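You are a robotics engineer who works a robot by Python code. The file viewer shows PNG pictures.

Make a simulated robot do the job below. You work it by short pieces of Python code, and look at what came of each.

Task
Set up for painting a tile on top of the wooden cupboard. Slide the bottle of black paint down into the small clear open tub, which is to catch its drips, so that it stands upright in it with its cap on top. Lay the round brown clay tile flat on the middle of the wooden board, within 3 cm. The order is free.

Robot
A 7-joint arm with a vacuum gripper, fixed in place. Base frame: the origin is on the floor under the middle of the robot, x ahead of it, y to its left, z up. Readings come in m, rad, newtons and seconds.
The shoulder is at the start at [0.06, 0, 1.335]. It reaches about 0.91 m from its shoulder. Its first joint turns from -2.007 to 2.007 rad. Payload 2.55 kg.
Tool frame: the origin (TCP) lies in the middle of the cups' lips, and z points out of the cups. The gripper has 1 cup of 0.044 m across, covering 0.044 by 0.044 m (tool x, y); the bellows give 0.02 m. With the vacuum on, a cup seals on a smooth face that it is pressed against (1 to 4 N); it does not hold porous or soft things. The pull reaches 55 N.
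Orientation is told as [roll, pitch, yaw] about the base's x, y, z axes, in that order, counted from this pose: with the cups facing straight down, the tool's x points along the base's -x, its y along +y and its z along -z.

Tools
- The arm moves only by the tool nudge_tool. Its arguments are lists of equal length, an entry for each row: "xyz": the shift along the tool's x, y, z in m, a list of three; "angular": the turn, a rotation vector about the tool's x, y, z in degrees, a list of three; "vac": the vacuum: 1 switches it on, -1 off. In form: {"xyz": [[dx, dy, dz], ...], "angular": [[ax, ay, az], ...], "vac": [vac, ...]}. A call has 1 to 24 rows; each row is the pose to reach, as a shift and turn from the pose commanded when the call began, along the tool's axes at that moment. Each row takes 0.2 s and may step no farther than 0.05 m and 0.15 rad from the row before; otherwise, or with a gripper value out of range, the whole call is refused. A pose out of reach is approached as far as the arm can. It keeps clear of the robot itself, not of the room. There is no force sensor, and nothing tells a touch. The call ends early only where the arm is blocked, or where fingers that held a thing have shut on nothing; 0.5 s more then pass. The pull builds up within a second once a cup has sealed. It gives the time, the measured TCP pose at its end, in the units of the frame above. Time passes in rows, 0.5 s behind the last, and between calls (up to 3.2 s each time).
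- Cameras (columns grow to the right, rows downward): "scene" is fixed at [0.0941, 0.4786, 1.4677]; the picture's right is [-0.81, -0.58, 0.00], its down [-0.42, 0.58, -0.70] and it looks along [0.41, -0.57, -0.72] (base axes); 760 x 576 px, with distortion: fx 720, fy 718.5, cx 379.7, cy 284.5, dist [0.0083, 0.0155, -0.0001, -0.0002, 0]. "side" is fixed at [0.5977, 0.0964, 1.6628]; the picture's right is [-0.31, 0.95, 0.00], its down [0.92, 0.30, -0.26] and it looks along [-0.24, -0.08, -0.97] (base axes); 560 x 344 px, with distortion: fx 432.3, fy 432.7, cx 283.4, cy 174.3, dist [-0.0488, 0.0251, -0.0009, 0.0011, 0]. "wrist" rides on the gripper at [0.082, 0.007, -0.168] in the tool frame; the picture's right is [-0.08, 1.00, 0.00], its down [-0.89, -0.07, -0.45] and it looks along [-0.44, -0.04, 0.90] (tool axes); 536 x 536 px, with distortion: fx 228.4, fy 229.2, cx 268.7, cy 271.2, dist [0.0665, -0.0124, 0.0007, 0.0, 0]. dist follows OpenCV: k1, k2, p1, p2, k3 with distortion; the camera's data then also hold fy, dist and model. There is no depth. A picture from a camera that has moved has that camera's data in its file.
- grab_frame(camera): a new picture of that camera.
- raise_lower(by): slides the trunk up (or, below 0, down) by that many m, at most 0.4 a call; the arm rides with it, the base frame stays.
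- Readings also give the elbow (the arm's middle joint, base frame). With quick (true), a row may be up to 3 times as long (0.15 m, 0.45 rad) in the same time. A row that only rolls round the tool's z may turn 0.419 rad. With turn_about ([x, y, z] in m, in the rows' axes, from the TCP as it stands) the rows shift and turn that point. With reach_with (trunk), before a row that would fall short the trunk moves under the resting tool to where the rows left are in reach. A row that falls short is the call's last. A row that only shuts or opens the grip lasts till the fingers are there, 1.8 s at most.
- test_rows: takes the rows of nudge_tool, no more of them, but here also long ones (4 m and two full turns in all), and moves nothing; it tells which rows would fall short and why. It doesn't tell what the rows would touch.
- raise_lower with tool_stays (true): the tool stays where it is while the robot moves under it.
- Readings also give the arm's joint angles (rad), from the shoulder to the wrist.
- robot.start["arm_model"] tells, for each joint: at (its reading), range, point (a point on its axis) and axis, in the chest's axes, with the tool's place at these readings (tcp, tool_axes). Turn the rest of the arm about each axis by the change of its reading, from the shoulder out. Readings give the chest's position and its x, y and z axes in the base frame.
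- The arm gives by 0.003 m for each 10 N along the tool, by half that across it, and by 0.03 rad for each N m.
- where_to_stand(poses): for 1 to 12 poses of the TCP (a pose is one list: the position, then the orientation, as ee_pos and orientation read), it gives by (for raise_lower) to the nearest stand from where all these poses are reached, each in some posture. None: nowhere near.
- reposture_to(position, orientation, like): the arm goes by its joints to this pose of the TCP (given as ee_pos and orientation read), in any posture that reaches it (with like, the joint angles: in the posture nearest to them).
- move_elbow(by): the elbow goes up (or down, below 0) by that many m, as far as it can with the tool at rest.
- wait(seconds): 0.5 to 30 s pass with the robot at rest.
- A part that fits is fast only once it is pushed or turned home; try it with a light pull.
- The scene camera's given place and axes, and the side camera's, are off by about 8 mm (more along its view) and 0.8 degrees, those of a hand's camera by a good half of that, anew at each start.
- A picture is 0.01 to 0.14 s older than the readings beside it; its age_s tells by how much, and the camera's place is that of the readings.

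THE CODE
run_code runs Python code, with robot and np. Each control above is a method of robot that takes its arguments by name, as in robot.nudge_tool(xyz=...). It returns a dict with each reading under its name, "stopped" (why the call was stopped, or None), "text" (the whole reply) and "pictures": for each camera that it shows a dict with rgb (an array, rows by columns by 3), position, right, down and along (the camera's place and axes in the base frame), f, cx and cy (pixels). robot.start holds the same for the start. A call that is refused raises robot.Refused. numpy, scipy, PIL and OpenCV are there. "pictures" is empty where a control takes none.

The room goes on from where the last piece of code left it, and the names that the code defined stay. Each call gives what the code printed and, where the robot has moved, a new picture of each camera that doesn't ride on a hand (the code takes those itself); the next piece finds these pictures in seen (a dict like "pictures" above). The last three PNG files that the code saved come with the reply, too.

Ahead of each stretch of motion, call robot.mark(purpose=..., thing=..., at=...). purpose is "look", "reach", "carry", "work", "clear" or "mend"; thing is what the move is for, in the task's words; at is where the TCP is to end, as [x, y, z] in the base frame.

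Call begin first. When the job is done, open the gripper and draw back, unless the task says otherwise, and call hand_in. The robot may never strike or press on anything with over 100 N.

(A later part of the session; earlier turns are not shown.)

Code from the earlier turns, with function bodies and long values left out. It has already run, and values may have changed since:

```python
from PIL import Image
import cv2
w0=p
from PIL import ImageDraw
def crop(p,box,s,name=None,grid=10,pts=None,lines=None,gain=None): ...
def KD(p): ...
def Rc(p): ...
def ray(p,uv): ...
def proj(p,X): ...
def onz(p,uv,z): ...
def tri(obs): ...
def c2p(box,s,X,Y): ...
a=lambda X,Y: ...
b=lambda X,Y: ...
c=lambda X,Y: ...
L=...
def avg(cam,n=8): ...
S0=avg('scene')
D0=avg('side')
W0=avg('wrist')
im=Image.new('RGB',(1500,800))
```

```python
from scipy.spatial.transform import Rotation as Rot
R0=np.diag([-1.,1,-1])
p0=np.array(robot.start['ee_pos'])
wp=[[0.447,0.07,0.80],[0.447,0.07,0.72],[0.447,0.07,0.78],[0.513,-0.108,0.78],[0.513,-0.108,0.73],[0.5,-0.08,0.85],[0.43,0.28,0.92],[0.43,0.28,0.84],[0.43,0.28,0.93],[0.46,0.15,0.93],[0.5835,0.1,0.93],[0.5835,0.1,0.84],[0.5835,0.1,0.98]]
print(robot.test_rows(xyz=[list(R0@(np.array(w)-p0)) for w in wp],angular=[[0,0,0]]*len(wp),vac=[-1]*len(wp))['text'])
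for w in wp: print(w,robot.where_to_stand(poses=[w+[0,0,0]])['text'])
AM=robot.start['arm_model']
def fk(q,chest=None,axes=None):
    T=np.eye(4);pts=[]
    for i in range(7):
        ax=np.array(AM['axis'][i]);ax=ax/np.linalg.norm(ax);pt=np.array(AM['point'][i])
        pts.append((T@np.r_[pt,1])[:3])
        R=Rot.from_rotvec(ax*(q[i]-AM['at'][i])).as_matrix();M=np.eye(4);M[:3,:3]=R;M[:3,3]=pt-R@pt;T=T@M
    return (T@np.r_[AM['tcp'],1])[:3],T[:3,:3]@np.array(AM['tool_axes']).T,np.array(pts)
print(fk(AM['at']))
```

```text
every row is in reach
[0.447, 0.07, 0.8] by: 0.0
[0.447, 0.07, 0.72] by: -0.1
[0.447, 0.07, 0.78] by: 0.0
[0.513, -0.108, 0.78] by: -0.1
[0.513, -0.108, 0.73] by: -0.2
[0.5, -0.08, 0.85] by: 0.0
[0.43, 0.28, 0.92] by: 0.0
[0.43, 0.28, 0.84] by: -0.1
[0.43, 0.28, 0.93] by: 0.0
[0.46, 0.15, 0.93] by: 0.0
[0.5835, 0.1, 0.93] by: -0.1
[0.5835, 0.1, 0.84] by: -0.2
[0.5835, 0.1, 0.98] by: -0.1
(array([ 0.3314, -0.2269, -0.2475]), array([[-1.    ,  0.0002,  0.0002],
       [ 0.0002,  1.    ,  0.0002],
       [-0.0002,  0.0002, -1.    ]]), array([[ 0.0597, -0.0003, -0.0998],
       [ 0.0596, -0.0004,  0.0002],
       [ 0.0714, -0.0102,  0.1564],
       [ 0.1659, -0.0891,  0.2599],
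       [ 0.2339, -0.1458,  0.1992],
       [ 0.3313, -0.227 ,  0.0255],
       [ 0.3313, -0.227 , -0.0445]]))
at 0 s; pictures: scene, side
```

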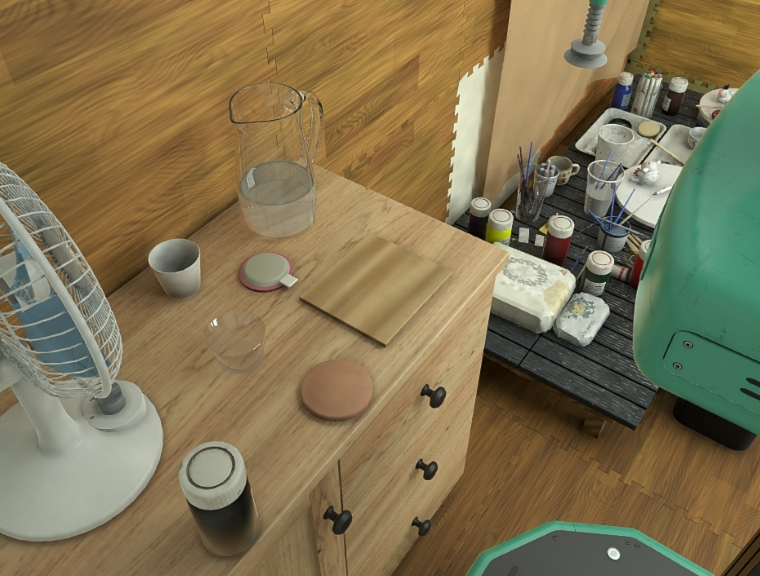

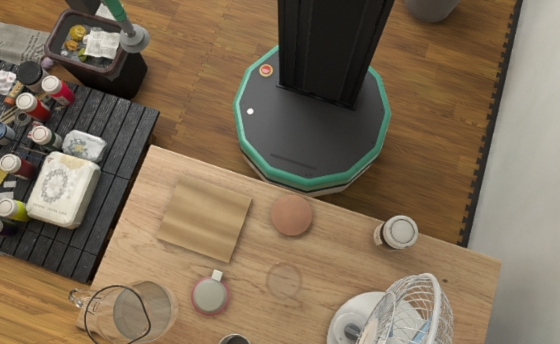

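```python
def rd(r): return {k:r[k] for k in ('time_s','ee_pos','orientation','joint angles','chest position','stopped') if k in r}
def Rtool(o): return Rot.from_euler('xyz',o).as_matrix()@R0
views=[dict(S=S0,D=D0,W=W0,r=robot.start)]
def snap(r,n=4):
    v=dict(S=avg('scene',n),D=avg('side',n),W=avg('wrist',n),r=r);views.append(v);return v
def path(pts,step=0.04,ease=True,n=None):
    # pts: base-frame offsets, first is 0; smooth Bezier through control points
    from scipy.special import comb
    P=np.array(pts,float);m=len(P)-1;t=np.linspace(0,1,400)
    B=sum(comb(m,i)*(t**i*(1-t)**(m-i))[:,None]*P[i] for i in range(m+1))
    s=np.r_[0,np.cumsum(np.linalg.norm(np.diff(B,axis=0),axis=1))]
    if n is None: n=max(2,int(np.ceil(s[-1]/step*(1.35 if ease else 1))))
    u=np.arange(1,n+1)/n
    if ease: u=0.3*u+0.7*(3*u**2-2*u**3)
    return np.array([np.interp(u*s[-1],s,B[:,k]) for k in range(3)]).T
def go(offs,vac,ang=None):
    offs=np.array(offs);n=len(offs)
    v=vac if isinstance(vac,list) else [vac]*n
    return robot.nudge_tool(xyz=[(R0@o).tolist() for o in offs],angular=[[0,0,0]]*n if ang is None else np.array(ang).tolist(),vac=v)
robot.mark(purpose='reach',thing='round brown clay tile',at=[0.448,0.071,0.733])
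r=robot.raise_lower(by=-0.16);print(rd(r));snap(r)
d=np.array([0.449,0.072,0.785])-r['ee_pos']
r=go(path([[0,0,0],[d[0]*0.9,d[1]*0.9,d[2]*0.4],d],0.045),-1);print(rd(r),r['pictures'].keys());v=snap(r)
Image.fromarray(views[1]['W']['rgb']).resize((1072,1072),Image.LANCZOS).save('a.png')
Image.fromarray(v['W']['rgb']).resize((1072,1072),Image.LANCZOS).save('b.png')
```

```text
{'time_s': 2.5, 'ee_pos': [0.3321, -0.2245, 0.9271], 'orientation': [-0.003, -0.001, 0.0], 'joint angles': [0.693, 0.093, 0.559, 1.861, 0.0, 0.628, -0.693], 'chest position': [-0.0012, 0.0009, 1.1749], 'stopped': None}
{'time_s': 5.9, 'ee_pos': [0.4484, 0.0682, 0.7855], 'orientation': [-0.003, 0.001, 0.0], 'joint angles': [-0.173, 0.529, 0.654, 1.56, 0.0, 0.4, 0.173], 'chest position': [0.0015, 0.001, 1.1758], 'stopped': None} dict_keys([])
at 6 s; pictures: scene, side, a.png, b.png
```

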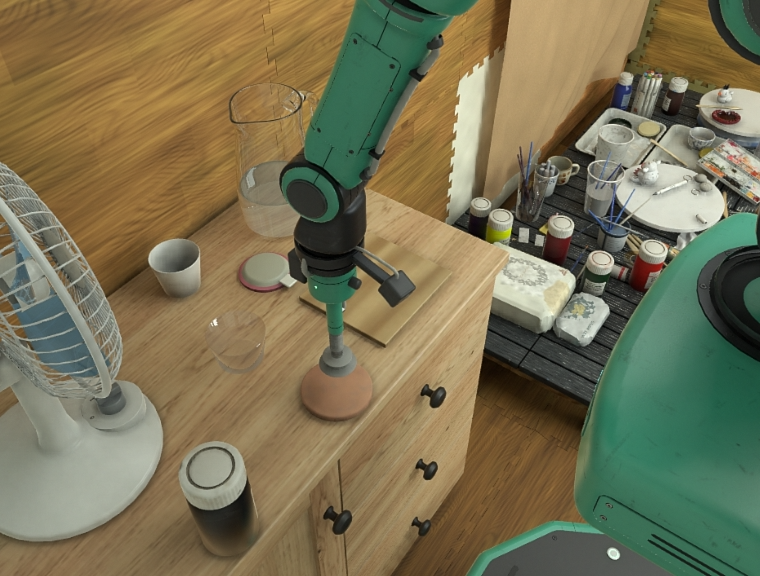

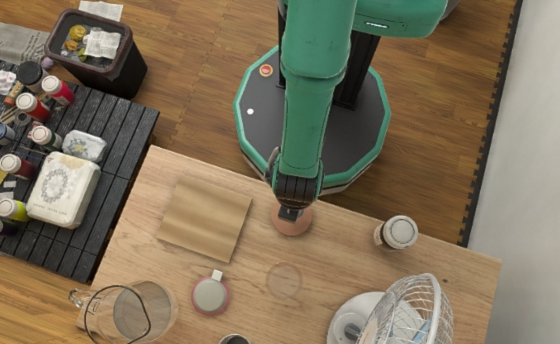

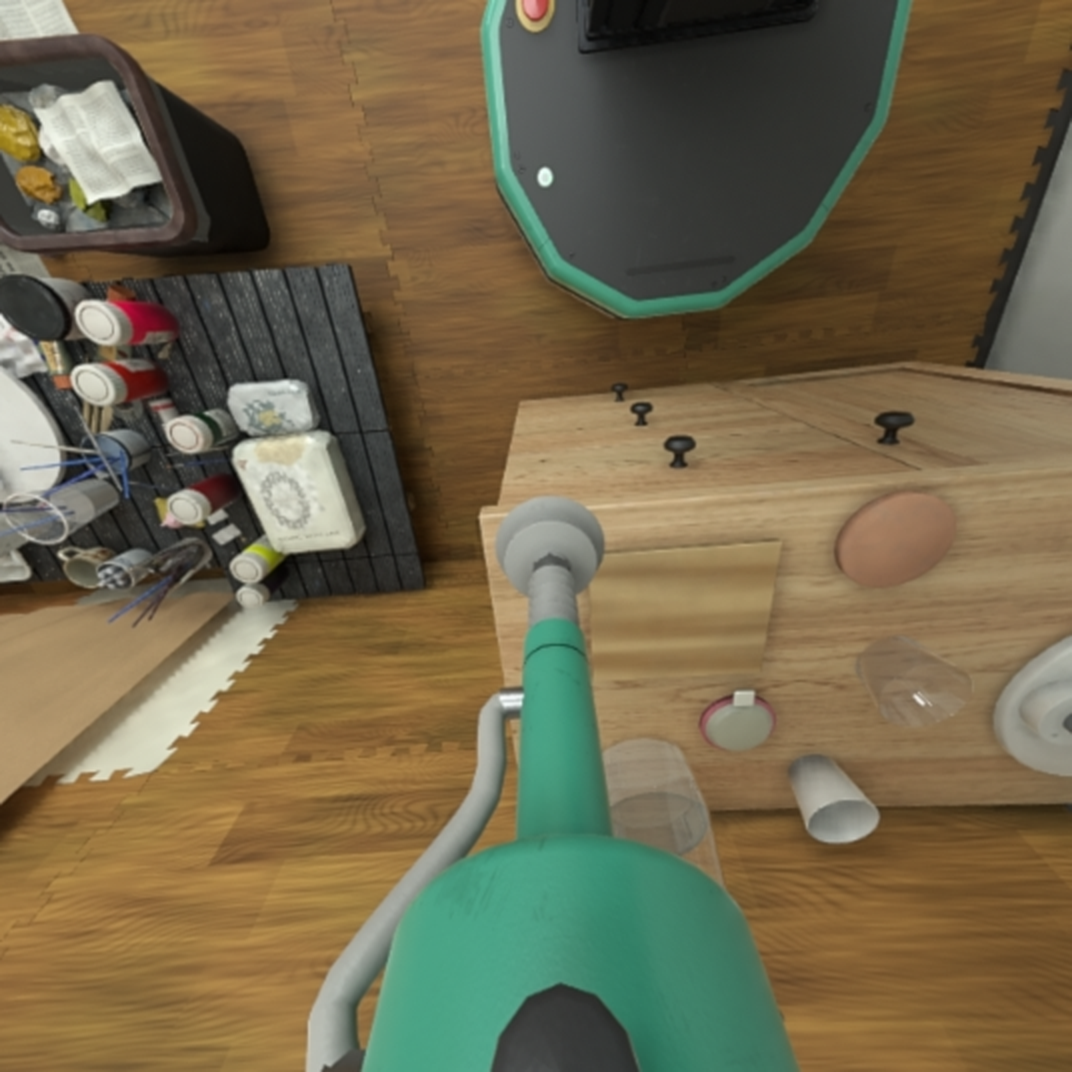

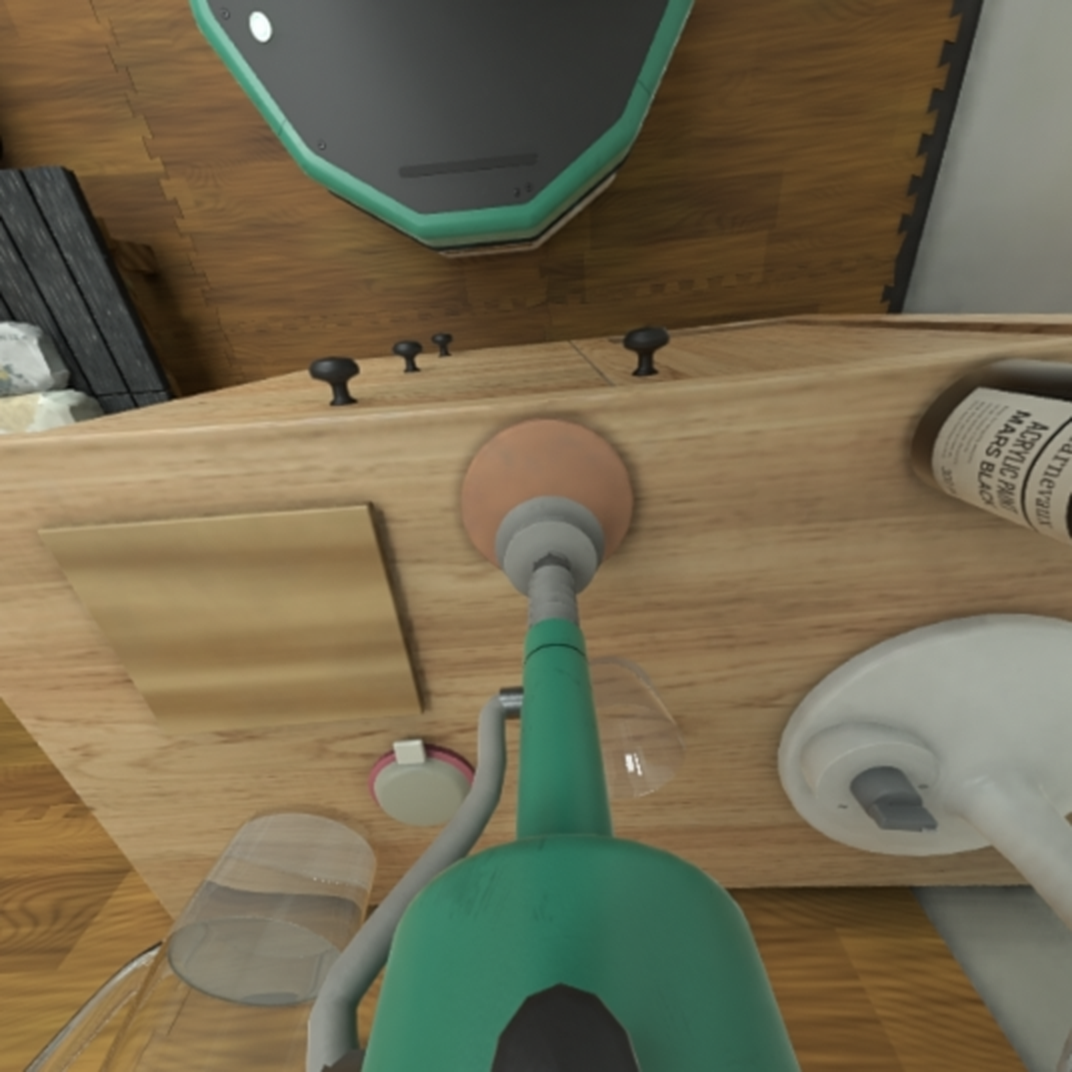

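```python
from scipy.ndimage import map_coordinates, gaussian_filter, gaussian_filter1d
from scipy.optimize import least_squares
def circ(c,r,a=None,R=np.eye(3)):
    if a is None: a=np.arange(0,360,10)
    a=np.radians(a);return np.array(c)+(np.c_[np.cos(a),np.sin(a),0*a]*r)@R.T
im=Image.new('RGB',(1600,1100))
k=0
for i,cam in [(0,'S'),(1,'S'),(2,'S'),(0,'D'),(1,'D'),(0,'W')]:
    v=views[i];p=v[cam];c0=proj(p,v['r']['ee_pos'])[0].astype(int)
    h=33
    box=(c0[0]-h,max(0,c0[1]-h),c0[0]+h,max(0,c0[1]-h)+2*h)
    im.paste(crop(p,box,8,None,10,pts=proj(p,circ(v['r']['ee_pos'],0.022))),((k%3)*533,(k//3)*540));k+=1
im.save('a.png')
for v in views:
    r=v['r'];Rt=Rtool(r['orientation']);print(Rt.T@(v['W']['position']-r['ee_pos']),(Rc(v['W'])@Rt).ravel())
    t,R,_=fk(r['joint angles']);print('fk',t+np.array([0,0,r['chest position'][2]]),Rot.from_matrix(R@R0).as_rotvec())
```

```text
[ 0.0833  0.0075 -0.168 ] [-0.0782  0.9969 -0.0023 -0.8933 -0.0711 -0.4438 -0.4426 -0.0326  0.8961]
fk [ 0.3312 -0.2267  1.0867] [0.0006 0.0002 0.0001]
[ 0.0825  0.0056 -0.1683] [-0.0794  0.9968 -0.0023 -0.892  -0.0721 -0.4462 -0.4449 -0.0334  0.8949]
fk [ 0.3314 -0.2259  0.9266] [-0.0001 -0.0005  0.0001]
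[ 0.0833  0.0069 -0.1674] [-0.0797  0.9968 -0.0024 -0.8929 -0.0725 -0.4444 -0.4432 -0.0333  0.8958]
fk [0.4472 0.0674 0.7873] [-0.0001  0.0012  0.0001]
at 6 s; pictures: a.png
```

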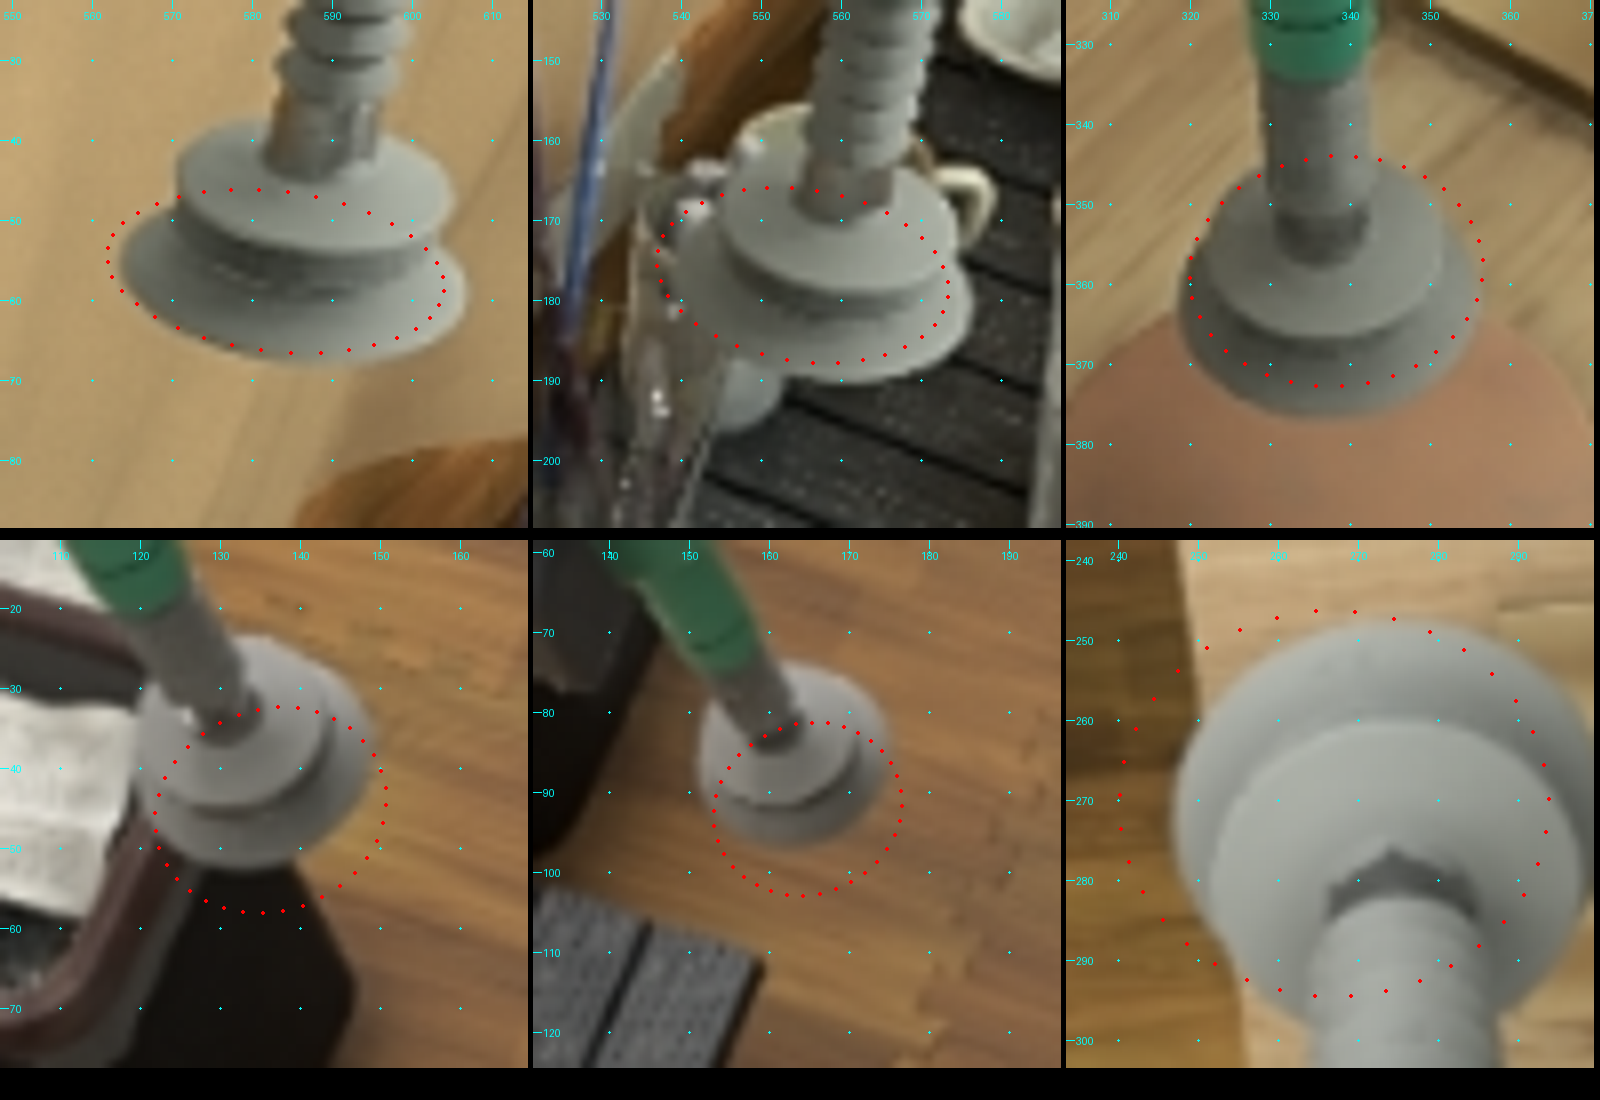

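```python
def edges(p,X,off=(0,0),w=2.5,mode='grad',ctr=None,sm=0.6):
    # X: ordered 3D points along a curve; returns refined pixels
    uv=proj(p,X)+off
    t=np.gradient(uv,axis=0);t/=np.linalg.norm(t,axis=1)[:,None];n=np.c_[t[:,1],-t[:,0]]
    s=np.arange(-w-2,w+2.01,0.1);out=[];st=[]
    img=p['f32']
    for q,nn,tt in zip(uv,n,t):
        pr=0
        for k in (-1,0,1):
            P=q+s[:,None]*nn+k*tt*0.8
            pr=pr+np.stack([map_coordinates(img[...,c],[P[:,1],P[:,0]],order=1,mode='nearest') for c in range(3)],1)/3
        if mode=='grad': g=np.linalg.norm(gaussian_filter1d(pr,sm*10,axis=0,order=1),axis=1)*10
        elif mode=='dark': g=gaussian_filter1d(pr.mean(1),10,order=2)*100
        elif mode=='chroma':
            ch=np.c_[pr[:,2]/pr.sum(1),pr[:,0]/pr.sum(1)-pr[:,1]/pr.sum(1)]*400
            g=np.linalg.norm(gaussian_filter1d(ch,sm*10,axis=0,order=1),axis=1)*10
        g=np.where(abs(s)<=w,g,-1e9);i=g.argmax();out.append(q+s[i]*nn);st.append(g[i])
    return np.array(out),np.array(st)
def cdist(p,c,r,uv,R=np.eye(3)):
    # signed pixel distance of uv from projected circle
    d=ray(p,uv);n=R[:,2];X=p['position']+d*(((c-p['position'])@n)/(d@n))[:,None]
    e=X-c;e/=np.linalg.norm(e,axis=1)[:,None];Q=c+e*r;q=proj(p,Q);t=proj(p,Q+np.cross(n,e)*1e-4)-q
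    t/=np.linalg.norm(t,axis=1)[:,None];return (uv-q)[:,0]*t[:,1]-(uv-q)[:,1]*t[:,0]
def az(p,c): d=p['position']-c;return np.degrees(np.arctan2(d[1],d[0]))
cupobs=[]
for i,cam,off,half in [(0,'S',(2,1),100),(1,'S',(2.5,2.2),90),(2,'S',(-.7,4),85),(0,'D',(-2,-5.3),80),(1,'D',(-1.5,-6),80),(0,'W',(7,1),95),(2,'W',(7,1),95)]:
    p=views[i][cam];c0=np.array(views[i]['r']['ee_pos'])
    uv,st=edges(p,circ(c0,0.022,az(p,c0)+np.linspace(-half,half,19)),off,w=1.5);cupobs.append((i,cam,uv))
# nominal mount
def mounts():
    ts=[];Rs=[]
    for v in views:
        r=v['r'];Rt=Rtool(r['orientation']);ts.append(Rt.T@(v['W']['position']-r['ee_pos']));Rs.append(Rc(v['W'])@Rt)
    return np.clip(np.mean(ts,0),[.0815,.0065,-.1685],[.0825,.0075,-.1675]),Rot.from_matrix(Rs).mean().as_matrix()
mt,mR=mounts()
def tcp(i):
    W=views[i]['W'];Rt=Rc(W).T@mR;return W['position']-Rt@mt,Rt
def adj(p,x):
    q=dict(p);R=Rc(p);q['position']=p['position']+R.T@x[:3];R=Rot.from_rotvec(x[3:]).as_matrix()@R
    q['right'],q['down'],q['along']=R;return q
CI={'S':0,'D':6,'W':12}
cal=np.zeros(18)
def C(i,cam,x=None):
    x=cal if x is None else x;return adj(views[i][cam],x[CI[cam]:CI[cam]+6])
h=lambda X,Y:(X/2-.5,Y/2-.5)
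PT={
'b_nl':[(0,'S',a(978,624)),(0,'D',b(560,345)),(0,'W',c(614,255)),(1,'W',h(781,541)),(2,'W',h(367,505))],
'b_fl':[(0,'S',a(547,382)),(0,'D',b(443,666)),(0,'W',c(591,522)),(2,'W',h(420,713))],
'b_nr':[(0,'S',a(1310,259)),(0,'D',b(202,225)),(0,'W',c(260,285)),(2,'W',h(39,532))],
'b_fr':[(0,'S',a(910,64)),(0,'D',b(79,536)),(2,'W',h(163,730))],
'tab1':[(0,'S',a(541,297)),(0,'D',b(372,697)),(0,'W',c(542,557)),(1,'W',h(734,691)),(2,'W',h(393,742))],
'tab2':[(0,'S',a(498,335)),(0,'D',b(415,711)),(0,'W',c(580,556)),(1,'W',h(755,691)),(2,'W',h(422,740))],
'corner':[(0,'S',(508.5,252.5)),(0,'D',b(56,72)),(0,'W',c(58,200)),(1,'W',h(480,509))],
'led':[(0,'S',h(1227,1107)),(0,'D',h(500.5,223)),(0,'W',h(544,200.5)),(1,'W',h(545,177)),(2,'W',h(260.5,26.5))],
'estop':[(0,'D',h(532,141)),(0,'W',h(536,63))],
}
planeobs=[]
def BA(verbose=True):
    global cal,P3,zt,zf
    names=list(PT);X0=[tri([(C(i,cm),np.array(uv)) for i,cm,uv in PT[k]])[0] for k in names]
    def f(x,parts=False):
        cams={}
        def G(i,cm):
            if (i,cm) not in cams: cams[i,cm]=C(i,cm,x)
            return cams[i,cm]
        pr=x[:18]/np.array(([.006,.006,.01]+[.01]*3)*2+[.004,.004,.006]+[.006]*3)
        o={'prior':np.r_[pr,(x[18]-.727)/.05,x[19]/.01,(x[20]-0.022)/0.0003,x[21]/0.0005]}
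        o['cup']=np.concatenate([cdist(G(i,cm),tcp(i)[0]+[0,0,x[21]],x[20],uv,tcp(i)[1])/0.8 for i,cm,uv in cupobs])
        o['pt']=np.concatenate([(proj(G(i,cm),x[22+3*j:25+3*j])[0]-uv)/0.7 for j,k in enumerate(names) for i,cm,uv in PT[k]])
        for j,(A,B,ua,ub,pl) in enumerate(planeobs):
            o[(A,B,pl)]=((proj(G(*B),onz(G(*A),ua,x[18+pl]))-ub)/0.7).ravel()
        return o if parts else np.concatenate(list(o.values()))
    s=least_squares(f,np.r_[cal,.727,0,.022,0,np.ravel(X0)],loss='soft_l1',x_scale=0.01)
    cal=s.x[:18];zt,zf=s.x[18:20];P3=dict(zip(names,s.x[22:].reshape(-1,3)))
    if verbose:
        print(s.x[:22]);print('sd',np.sqrt(np.diag(np.linalg.inv(s.jac.T@s.jac)))[:22]);print({k:(len(v),round(v.std(),2)) for k,v in f(s.x,True).items()});print(P3)
BA()
def ortho(p,z,xr=(0.38,0.82),yr=(-0.3,0.55),res=0.001):
    xs=np.arange(*xr,res);ys=np.arange(*yr,res);Y,X=np.meshgrid(ys,xs)
    P=np.c_[X.ravel(),Y.ravel(),np.full(X.size,z)]
    cc=(P-p['position'])@Rc(p).T;ok=(cc[:,2]>0)&(np.hypot(cc[:,0],cc[:,1])<1.7*cc[:,2])
    uv=proj(p,P);uv[~ok]=-10;uv=uv.reshape(*X.shape,2).astype(np.float32)
    return cv2.remap(p['f32'].astype(np.float32),uv[...,0],uv[...,1],cv2.INTER_CUBIC)
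os_=[ortho(C(*k),0.727) for k in [(0,'S'),(0,'D'),(0,'W'),(1,'W'),(2,'W')]]
Image.fromarray(np.clip(np.vstack([np.hstack(os_[:2]),np.hstack(os_[2:4]),np.hstack([os_[4],os_[4]*0])]),0,255).astype(np.uint8)).save('a.png')
```

```text
[ 0.0052  0.0065  0.0084 -0.0111  0.0054  0.0049  0.0104 -0.0084  0.0065
  0.0202  0.0112  0.0084 -0.004  -0.0045  0.0001  0.0129  0.0063  0.0047
  0.727  -0.      0.0224  0.0001]
sd [0.003  0.0035 0.0008 0.004  0.0035 0.0011 0.0031 0.0033 0.0026 0.0034
 0.0035 0.0041 0.0006 0.0006 0.0013 0.0027 0.0028 0.0028 0.05   0.01
 0.0002 0.0005]
{'prior': (22, np.float64(0.97)), 'cup': (133, np.float64(0.38)), 'pt': (74, np.float64(0.56))}
{'b_nl': array([ 0.446 , -0.0269,  0.7269]), 'b_fl': array([ 0.5937, -0.0263,  0.7298]), 'b_nr': array([ 0.4483, -0.1958,  0.7279]), 'b_fr': array([ 0.5928, -0.1958,  0.729 ]), 'tab1': array([ 0.6161, -0.0496,  0.7314]), 'tab2': array([ 0.6152, -0.0297,  0.7325]), 'corner': array([ 0.402 , -0.2899,  0.7186]), 'led': array([ 0.0878, -0.207 ,  0.2452]), 'estop': array([-0.0806, -0.2073,  0.2401])}
at 6 s; pictures: a.png
```

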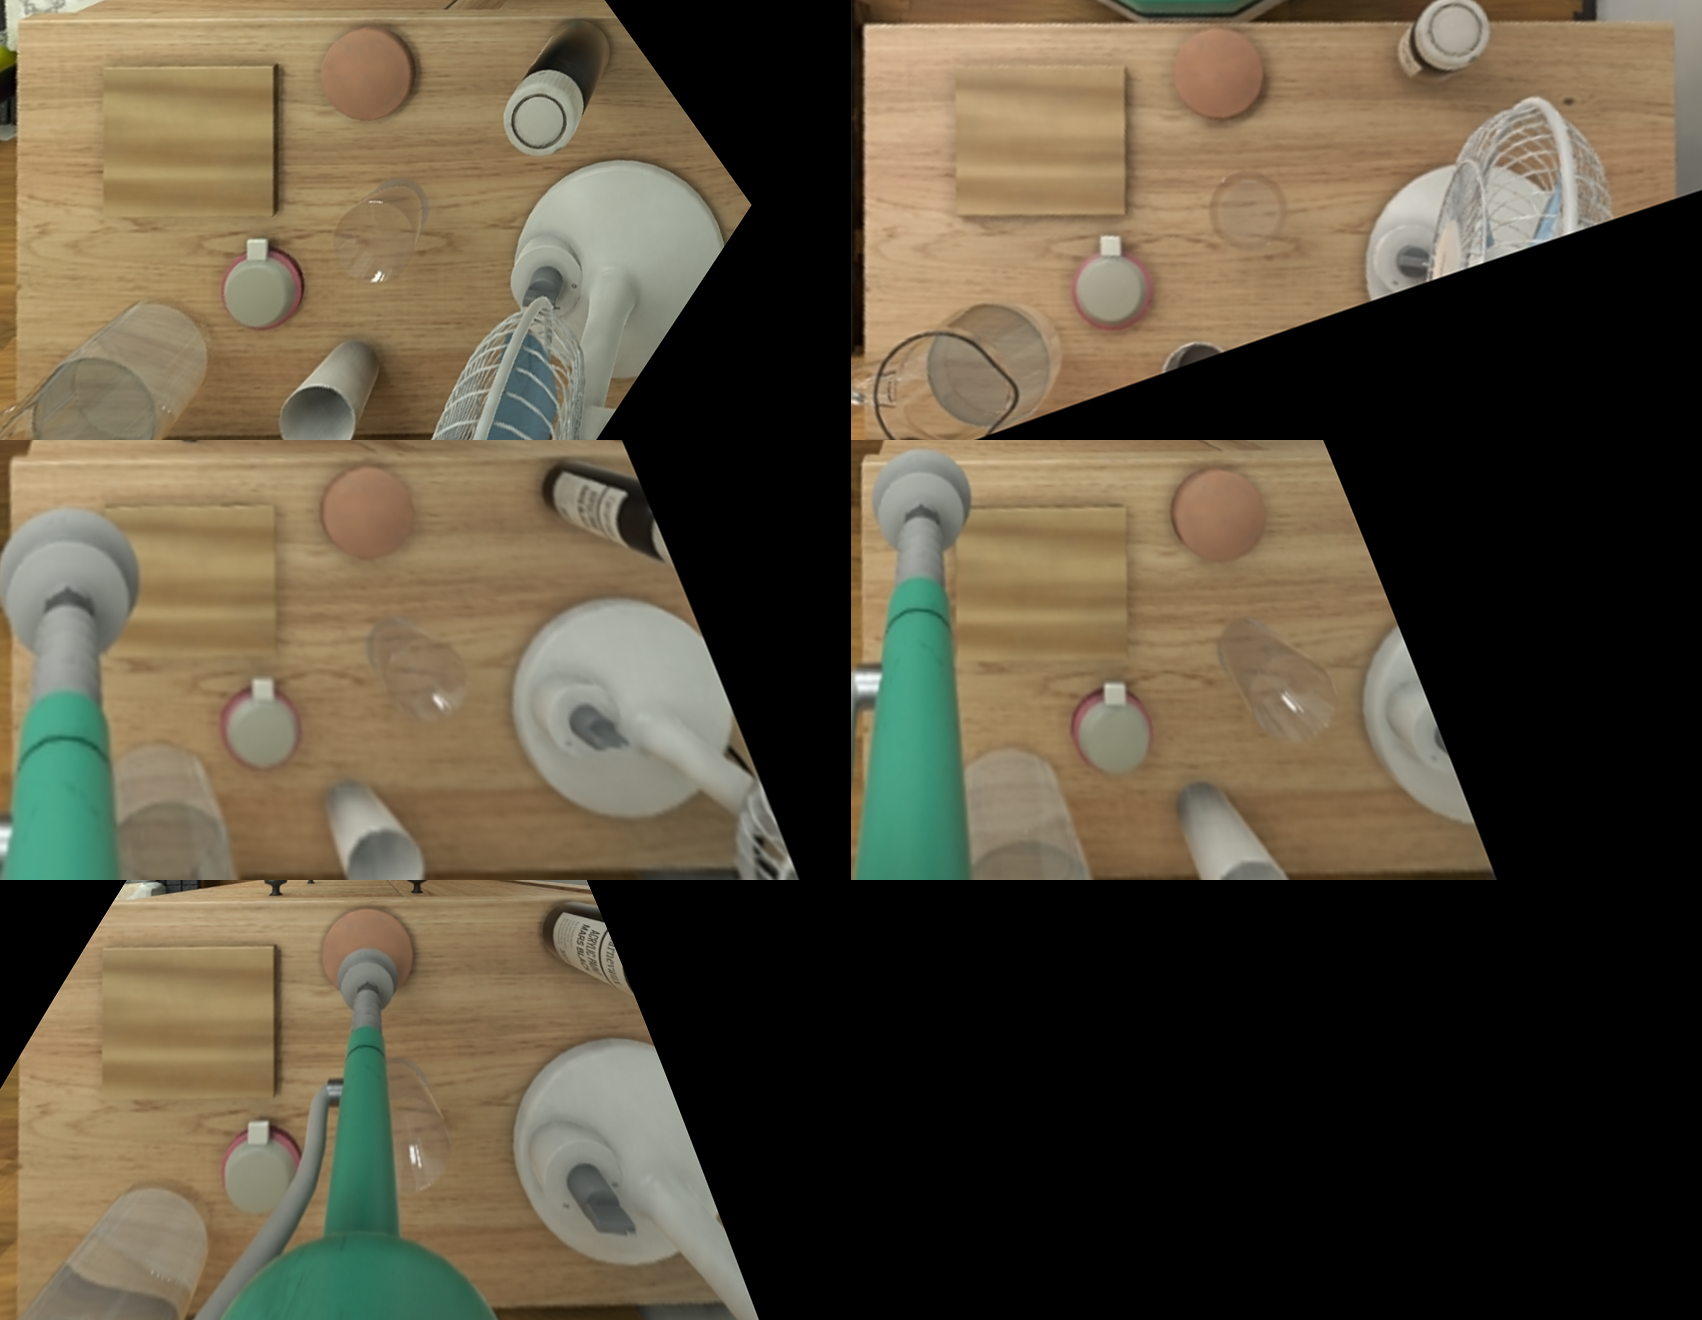

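```python
def woodmask(o,xr,yr,res,table=True):
    r,g,b_=o[...,0],o[...,1],o[...,2]
    m=(r>40)&(r>g*1.04)&(g>b_*1.18)&(r<g*1.7)
    if table:
        xs=np.arange(*xr,res);ys=np.arange(*yr,res);Y,X=np.meshgrid(ys,xs)
        m&=~((X>0.435)&(X<0.605)&(Y>-0.21)&(Y<-0.012));m&=np.hypot(X-.455,Y-.068)>0.06
        m&=np.hypot(X-.60,Y-.095)>0.07;m&=np.hypot(X-.63,Y-.13)>0.06;m&=np.hypot(X-.665,Y+.04)>0.055;m&=~((X>0.675)&(Y<-0.07));m&=(X>0.41)&(X<0.79)&(Y>-0.28)&(Y<0.5);m&=np.hypot(X-.45,Y-.27)>0.06
    return m
def match(A,B,z,pl,xr=(0.38,0.82),yr=(-0.3,0.55),res=0.001,hw=20,sr=5,th=0.7,s1=1.5,st=20):
    pa,pb=C(*A),C(*B);oa,ob=ortho(pa,z,xr,yr,res),ortho(pb,z,xr,yr,res)
    m=woodmask(oa,xr,yr,res,pl==0)&woodmask(ob,xr,yr,res,pl==0)
    bp=lambda o:(gaussian_filter(np.log(np.maximum(o.mean(2),5)),s1)-gaussian_filter(np.log(np.maximum(o.mean(2),5)),5)).astype(np.float32)
    ga,gb=bp(oa),bp(ob);XA=[];XB=[]
    for i in range(hw+sr,ga.shape[0]-hw-sr,st):
        for j in range(hw+sr,ga.shape[1]-hw-sr,st):
            if m[i-hw-2:i+hw+3,j-hw-2:j+hw+3].mean()<0.999: continue
            cc=cv2.matchTemplate(gb[i-hw-sr:i+hw+sr+1,j-hw-sr:j+hw+sr+1],ga[i-hw:i+hw+1,j-hw:j+hw+1],cv2.TM_CCOEFF_NORMED)
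            u,v=np.unravel_index(cc.argmax(),cc.shape)
            if cc.max()<th or min(u,v)==0 or max(u,v)==2*sr: continue
            cu=2*cc[u,v]-cc[u-1,v]-cc[u+1,v];cv_=2*cc[u,v]-cc[u,v-1]-cc[u,v+1]
            if min(cu,cv_)<0.006: continue
            du=u-sr+(cc[u+1,v]-cc[u-1,v])/2/cu;dv=v-sr+(cc[u,v+1]-cc[u,v-1])/2/cv_
            XA.append([xr[0]+i*res,yr[0]+j*res,z]);XB.append([xr[0]+(i+du)*res,yr[0]+(j+dv)*res,z])
    if len(XA)>=3: planeobs.append((A,B,proj(pa,XA),proj(pb,XB),pl))
    return len(XA)
zt=0.72;zf=0
for it in range(2):
    planeobs=[]
    print([match((0,'S'),B,zt,0) for B in [(0,'D'),(0,'W'),(1,'W'),(2,'W')]],match((2,'W'),(0,'D'),zt,0))
    print([match(A,B,zf,1,(-0.5,0.6),(-1.0,0.7),0.003,hw=14,st=20,s1=1.2) for A,B in [((0,'S'),(0,'D')),((0,'D'),(0,'W')),((0,'D'),(1,'W')),((0,'D'),(2,'W')),((0,'S'),(2,'W')),((0,'S'),(1,'W'))]])
    BA(it==1)
```

```text
[36, 16, 15, 26] 28
[8, 46, 32, 15, 17, 24]
[36, 14, 13, 24] 31
[8, 47, 33, 15, 17, 24]
[ 0.0086  0.0027  0.0106 -0.0072  0.0086  0.0056  0.0092 -0.0095  0.0074
  0.0203  0.0097  0.0116 -0.0044 -0.004  -0.0002  0.0097  0.0035  0.0019
  0.7216 -0.0003  0.0224  0.0001]
sd [0.0015 0.0009 0.0008 0.001  0.0017 0.0007 0.0009 0.0013 0.0009 0.0014
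 0.001  0.0012 0.0002 0.0004 0.0007 0.0014 0.0007 0.0011 0.0008 0.0016
 0.0001 0.0005]
{'prior': (22, np.float64(0.93)), 'cup': (133, np.float64(0.51)), 'pt': (74, np.float64(0.68)), ((0, 'S'), (0, 'D'), 0): (72, np.float64(0.22)), ((0, 'S'), (0, 'W'), 0): (28, np.float64(0.65)), ((0, 'S'), (1, 'W'), 0): (26, np.float64(0.75)), ((0, 'S'), (2, 'W'), 0): (48, np.float64(0.46)), ((2, 'W'), (0, 'D'), 0): (62, np.float64(0.3)), ((0, 'S'), (0, 'D'), 1): (16, np.float64(0.11)), ((0, 'D'), (0, 'W'), 1): (94, np.float64(0.81)), ((0, 'D'), (1, 'W'), 1): (66, np.float64(0.91)), ((0, 'D'), (2, 'W'), 1): (30, np.float64(0.49)), ((0, 'S'), (2, 'W'), 1): (34, np.float64(0.36)), ((0, 'S'), (1, 'W'), 1): (48, np.float64(0.36))}
{'b_nl': array([ 0.4452, -0.0262,  0.7281]), 'b_fl': array([ 0.5926, -0.0257,  0.7303]), 'b_nr': array([ 0.4477, -0.1949,  0.7278]), 'b_fr': array([ 0.5924, -0.1955,  0.728 ]), 'tab1': array([ 0.6151, -0.049 ,  0.7316]), 'tab2': array([ 0.6141, -0.0291,  0.7328]), 'corner': array([ 0.4018, -0.2889,  0.7187]), 'led': array([ 0.0878, -0.2034,  0.2502]), 'estop': array([-0.0809, -0.2044,  0.2463])}
at 6 s; pictures: none, as the robot has not moved
```

```python
dpose={}
def tcp0(i):
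    W=views[i]['W'];Rt=Rc(W).T@mR;r=views[i]['r']
    t=(W['position']-Rt@mt+np.array(r['ee_pos']))/2
    return t,Rot.from_matrix([Rt,Rtool(r['orientation'])]).mean().as_matrix()
T0={}
def tcp(i,dp=None):
    if i not in T0: T0[i]=tcp0(i)
    t,R=T0[i];d=dpose.get(i,np.zeros(6)) if dp is None else dp
    return t+d[:3],Rot.from_rotvec(d[3:]).as_matrix()@R
def C(i,cam,x=None,dp=None):
    i=i%len(views)
    x=cal if x is None else x;p=views[i][cam]
    if cam=='W':
        t,R=tcp(i,dp);p=dict(p);p['position']=t+R@mt;p['right'],p['down'],p['along']=mR@R.T
    return adj(p,x[CI[cam]:CI[cam]+6])
def BA(verbose=True):
    global cal,P3,zt,zf
    names=list(PT);X0=[tri([(C(i,cm),np.array(uv)) for i,cm,uv in PT[k]])[0] for k in names];nv=len(views);o0=22+3*len(names)
    def f(x,parts=False):
        cams={};dp=x[o0:].reshape(-1,6)
        def G(i,cm):
            if (i,cm) not in cams: cams[i,cm]=C(i,cm,x,dp[i])
            return cams[i,cm]
        pr=x[:18]/np.array(([.006,.006,.01]+[.01]*3)*2+[.004,.004,.006]+[.006]*3)
        o={'prior':np.r_[pr,(x[18]-.727)/.05,x[19]/.003,(x[20]-0.022)/0.0003,x[21]/0.0005],'dp':(dp/([.0007]*3+[.0015]*3)).ravel()}
        o['cup']=np.concatenate([cdist(G(i,cm),tcp(i,dp[i])[0]+[0,0,x[21]],x[20],uv,tcp(i,dp[i])[1])/0.8 for i,cm,uv in cupobs])
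        o['pt']=np.concatenate([(proj(G(i,cm),x[22+3*j:25+3*j])[0]-uv)/0.8 for j,k in enumerate(names) for i,cm,uv in PT[k]])
        for j,(A,B,ua,ub,pl) in enumerate(planeobs):
            o[f'{A[0]}{A[1]}-{B[0]}{B[1]}-{pl}']=((proj(G(*B),onz(G(*A),ua,x[18+pl]))-ub)/0.4).ravel()
        return o if parts else np.concatenate(list(o.values()))
    s=least_squares(f,np.r_[cal,zt,0,.022,0,np.ravel(X0),np.ravel([dpose.get(i,np.zeros(6)) for i in range(nv)])],loss='soft_l1',x_scale=0.01,max_nfev=15)
    cal=s.x[:18];zt,zf=s.x[18:20];P3=dict(zip(names,s.x[22:o0].reshape(-1,3)))
    for i in range(nv): dpose[i]=s.x[o0+6*i:o0+6*i+6]
    if verbose:
        print(s.x[:22]);print('sd',np.sqrt(np.diag(np.linalg.inv(s.jac.T@s.jac)))[:22]);print({k:(len(v),round(float(v.std()),2)) for k,v in f(s.x,True).items()});print(P3)
        for i in range(nv): print(i,dpose[i],tcp(i)[0],Rot.from_matrix(tcp(i)[1]@R0).as_rotvec())
BA()
def fitc(obs,c,r,fixz=None):
    f=lambda x:np.concatenate([cdist(C(i,cm),np.r_[x[:2],x[2] if fixz is None else fixz],x[3],uv) for i,cm,uv in obs]+[[(x[2]-c[2])/0.1]])
    s=least_squares(f,np.r_[c,r],loss='soft_l1',f_scale=0.3,x_scale=0.01);return s.x,round(float(s.fun.std()),2)
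tubS=np.array([c2p((195,300),12,*q) for q in [(122,430),(140,350),(190,275),(310,190),(400,147),(530,122),(660,140),(780,200),(835,280),(848,350),(830,450),(640,628),(540,662),(440,674),(330,660),(160,550),(130,490)]])
tubD=np.array([c2p((255,250),16,*q) for q in [(165,500),(180,400),(260,275),(460,192),(560,208),(670,275),(750,390),(767,490),(750,600),(680,710),(460,805),(360,785),(250,715),(185,610)]])
print('tub',fitc([(0,'S',tubS),(0,'D',tubD)],[.59,.096,.77],.038))
c0=tri([(C(0,'S'),np.array((210,467.3))),(C(0,'D'),np.array((402,230.7)))])[0];r0=0.0225
for it in range(2):
    capobs=[(0,cm,edges(C(0,cm),circ(c0,r0),w=1.5,mode='dark')[0]) for cm in 'SD']
    x,e=fitc(capobs,c0,r0);c0,r0=x[:3],x[3]
print('cap ring',x,e);cap=c0
c0=np.array([.453,.068,.73]);r0=0.045
for it in range(2):
    obs=[(i,cm,edges(C(i,cm),circ(c0,r0,az(C(i,cm),c0)+180+np.linspace(-hf,hf,25)),w=1.5,mode='chroma')[0]) for i,cm,hf in [(0,'S',90),(0,'D',170),(0,'W',90),(1,'W',90)]]
    x,e=fitc(obs,c0,r0);c0,r0=x[:3],x[3]
print('tile',x,e);tile=c0
im=Image.new('RGB',(1600,900))
im.paste(crop(S0,(290,345,385,430),8,None,0,pts=proj(C(0,'S'),np.r_[circ(c0,r0),circ([*c0[:2],zt],r0)])),(0,0))
im.paste(crop(views[2]['W'],(222,200,325,300),8,None,0,pts=proj(C(2,'W'),np.r_[circ(c0,r0),circ([*c0[:2],zt],r0)])),(770,0));im.save('a.png')
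```

```text
[ 0.0004 -0.002   0.0097 -0.0016 -0.0003  0.0031  0.0043 -0.0029  0.0063
  0.0141  0.0038  0.0049 -0.0041 -0.0025  0.0003  0.0018  0.0054 -0.0054
  0.7198 -0.0009  0.0223  0.0001]
sd [0.002  0.0008 0.0018 0.0006 0.0022 0.0021 0.0011 0.0011 0.0017 0.0012
 0.001  0.0027 0.0003 0.0004 0.0007 0.0015 0.0017 0.0027 0.0008 0.0021
 0.0001 0.0005]
{'prior': (22, 0.63), 'dp': (18, 0.5), 'cup': (133, 0.33), 'pt': (74, 0.51), '0S-0D-0': (72, 0.2), '0S-0W-0': (28, 0.27), '0S-1W-0': (26, 0.24), '0S-2W-0': (48, 0.19), '2W-0D-0': (62, 0.29), '0S-0D-1': (16, 0.19), '0D-0W-1': (94, 0.79), '0D-1W-1': (66, 0.62), '0D-2W-1': (30, 0.68), '0S-2W-1': (34, 0.63), '0S-1W-1': (48, 0.35)}
{'b_nl': array([ 0.4451, -0.0265,  0.7268]), 'b_fl': array([ 0.5929, -0.027 ,  0.7281]), 'b_nr': array([ 0.4462, -0.1954,  0.7266]), 'b_fr': array([ 0.591 , -0.1968,  0.726 ]), 'tab1': array([ 0.6152, -0.0506,  0.7291]), 'tab2': array([ 0.6145, -0.0307,  0.7303]), 'corner': array([ 0.3996, -0.2889,  0.7174]), 'led': array([ 0.082 , -0.2002,  0.2501]), 'estop': array([-0.0854, -0.2001,  0.2483])}
0 [ 0.0008  0.0003  0.0002 -0.0012 -0.0003 -0.0006] [ 0.3316 -0.2256  1.0864] [-0.0022 -0.0007 -0.0001]
1 [-0.0005 -0.0003 -0.0003  0.0003  0.001   0.0001] [ 0.3317 -0.2253  0.927 ] [-0.0028 -0.0008 -0.0001]
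2 [-0.0001 -0.0001  0.0002  0.0007 -0.0008  0.0001] [0.4479 0.0682 0.7854] [-0.0022  0.0004 -0.0002]
tub (array([0.59  , 0.0964, 0.7695, 0.0377]), 0.2)
cap ring [0.4341 0.2771 0.8509 0.0215] 0.15
tile [0.4533 0.0678 0.7286 0.0459] 0.4
at 6 s; pictures: a.png
```

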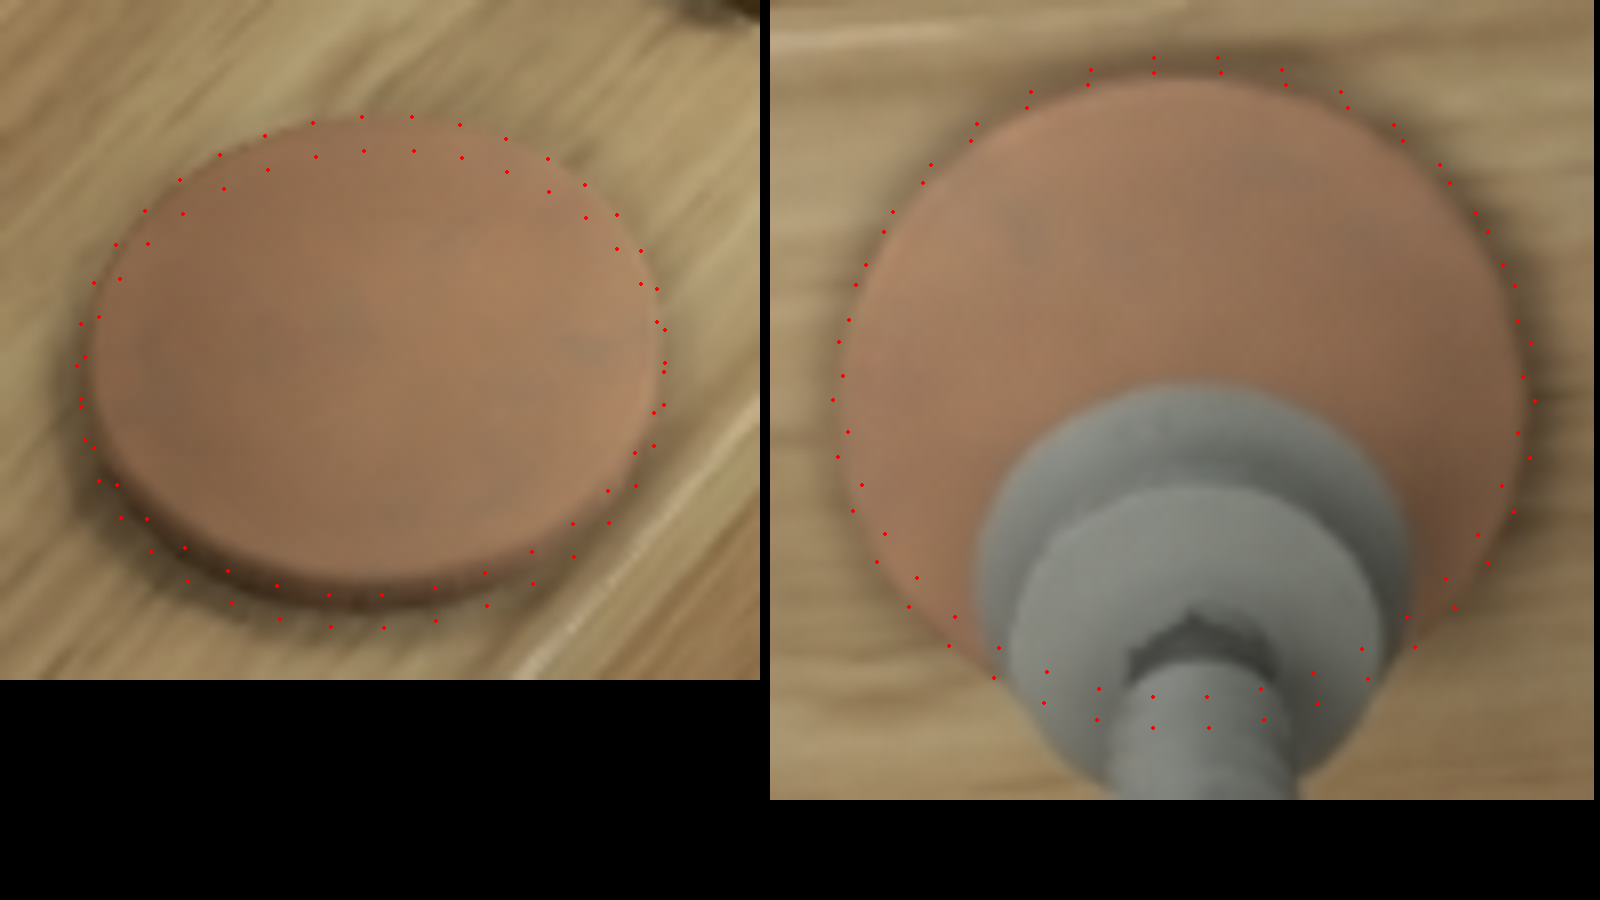

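```python
tgt=np.array([0.4535,0.068,0.7225])
robot.mark(purpose='reach',thing='round brown clay tile',at=tgt.tolist())
d=tgt-tcp(2)[0]
o=path([[0,0,0],[d[0],d[1],d[2]*0.3],[d[0],d[1],d[2]*0.6],d],n=6)
o=np.vstack([o,o[-1]])
r=go(o,[-1]*4+[1]*3);print(r['text']);v=snap(r)
im=Image.new('RGB',(1600,900))
im.paste(crop(v['S'],(290,320,385,430),8,None,0),(0,0))
im.paste(crop(v['W'],(200,200,350,350),5,None,0),(770,0));im.save('a.png')
```

```text
time_s: 7.8
ee_pos: [0.4536, 0.0694, 0.7296]
orientation: [-0.003, 0.001, 0.0]
joint angles: [-0.173, 0.721, 0.663, 1.417, 0.002, 0.346, 0.171]
elbow: [0.3194, 0.0447, 1.2919]
joints allow a turn about the tool's z of: [2.793, -3.142]
trunk travel left (down, up): [-0.727, 0.263]
chest position: [-0.0033, 0.0008, 1.1763]
chest axes: [[1.0, 0.0, 0.0035], [0.0, 1.0, -0.0005], [-0.0035, 0.0005, 1.0]]
at 8 s; pictures: scene, side, a.png
```

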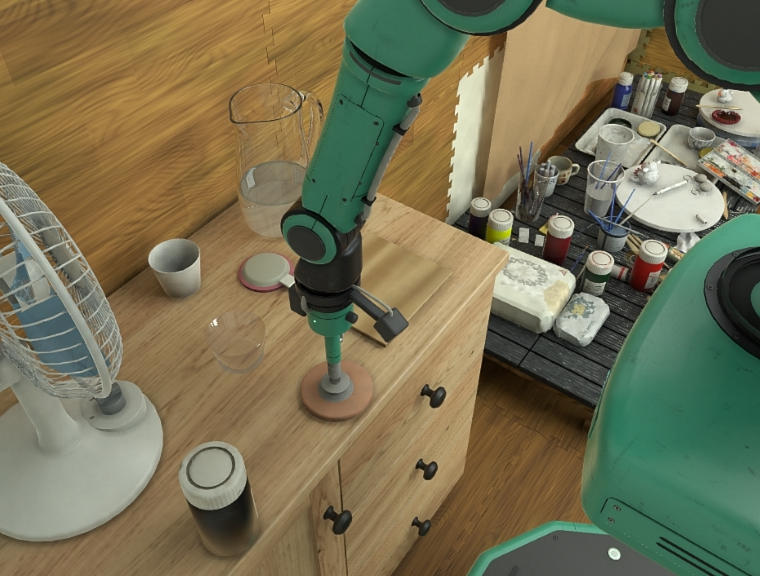

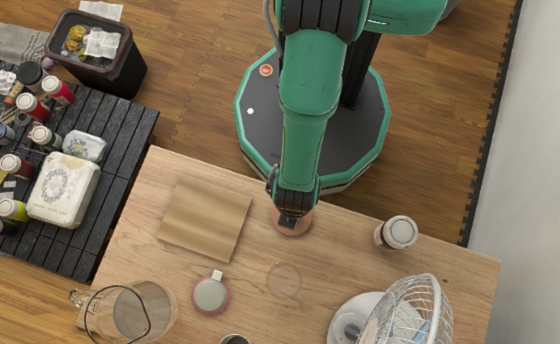

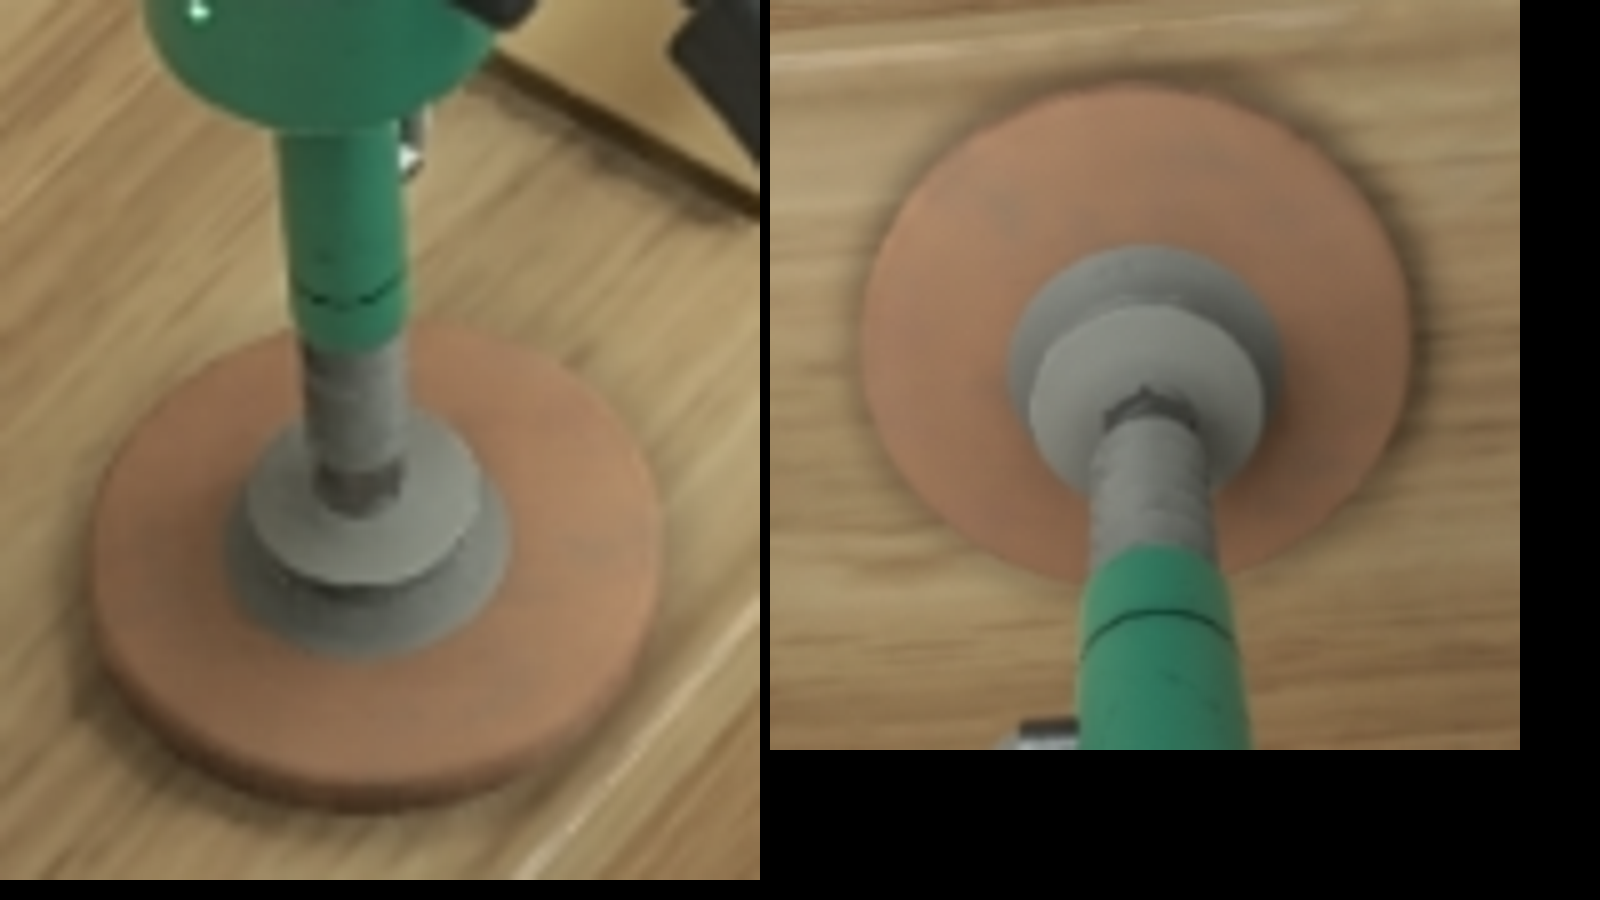

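```python
board=np.mean([P3[k] for k in ('b_nl','b_fl','b_nr','b_fr')],0);print(board)
robot.mark(purpose='carry',thing='round brown clay tile',at=[float(board[0]),float(board[1]),0.737])
o=np.array([[0,0,0.005],[0,0,0.013],[0.001,-0.002,0.026],[0.003,-0.008,0.039],[0.006,-0.016,0.047]])
r=go(o,1);print(r['text']);v=snap(r)
im=Image.new('RGB',(1600,900))
im.paste(crop(v['S'],(290,310,385,420),8,None,0),(0,0))
im.paste(crop(v['W'],(200,200,350,350),5,None,0),(770,0));im.save('a.png')
```

```text
[ 0.5188 -0.1114  0.7269]
time_s: 9.9
ee_pos: [0.461, 0.0546, 0.7692]
orientation: [-0.003, -0.002, 0.0]
joint angles: [-0.134, 0.613, 0.646, 1.485, -0.003, 0.401, 0.138]
elbow: [0.3102, 0.0372, 1.318]
joints allow a turn about the tool's z of: [2.793, -3.142]
trunk travel left (down, up): [-0.727, 0.263]
chest position: [-0.0026, 0.0011, 1.1756]
chest axes: [[1.0, 0.0, 0.0021], [0.0, 1.0, -0.001], [-0.0021, 0.001, 1.0]]
at 10 s; pictures: scene, side, a.png
```

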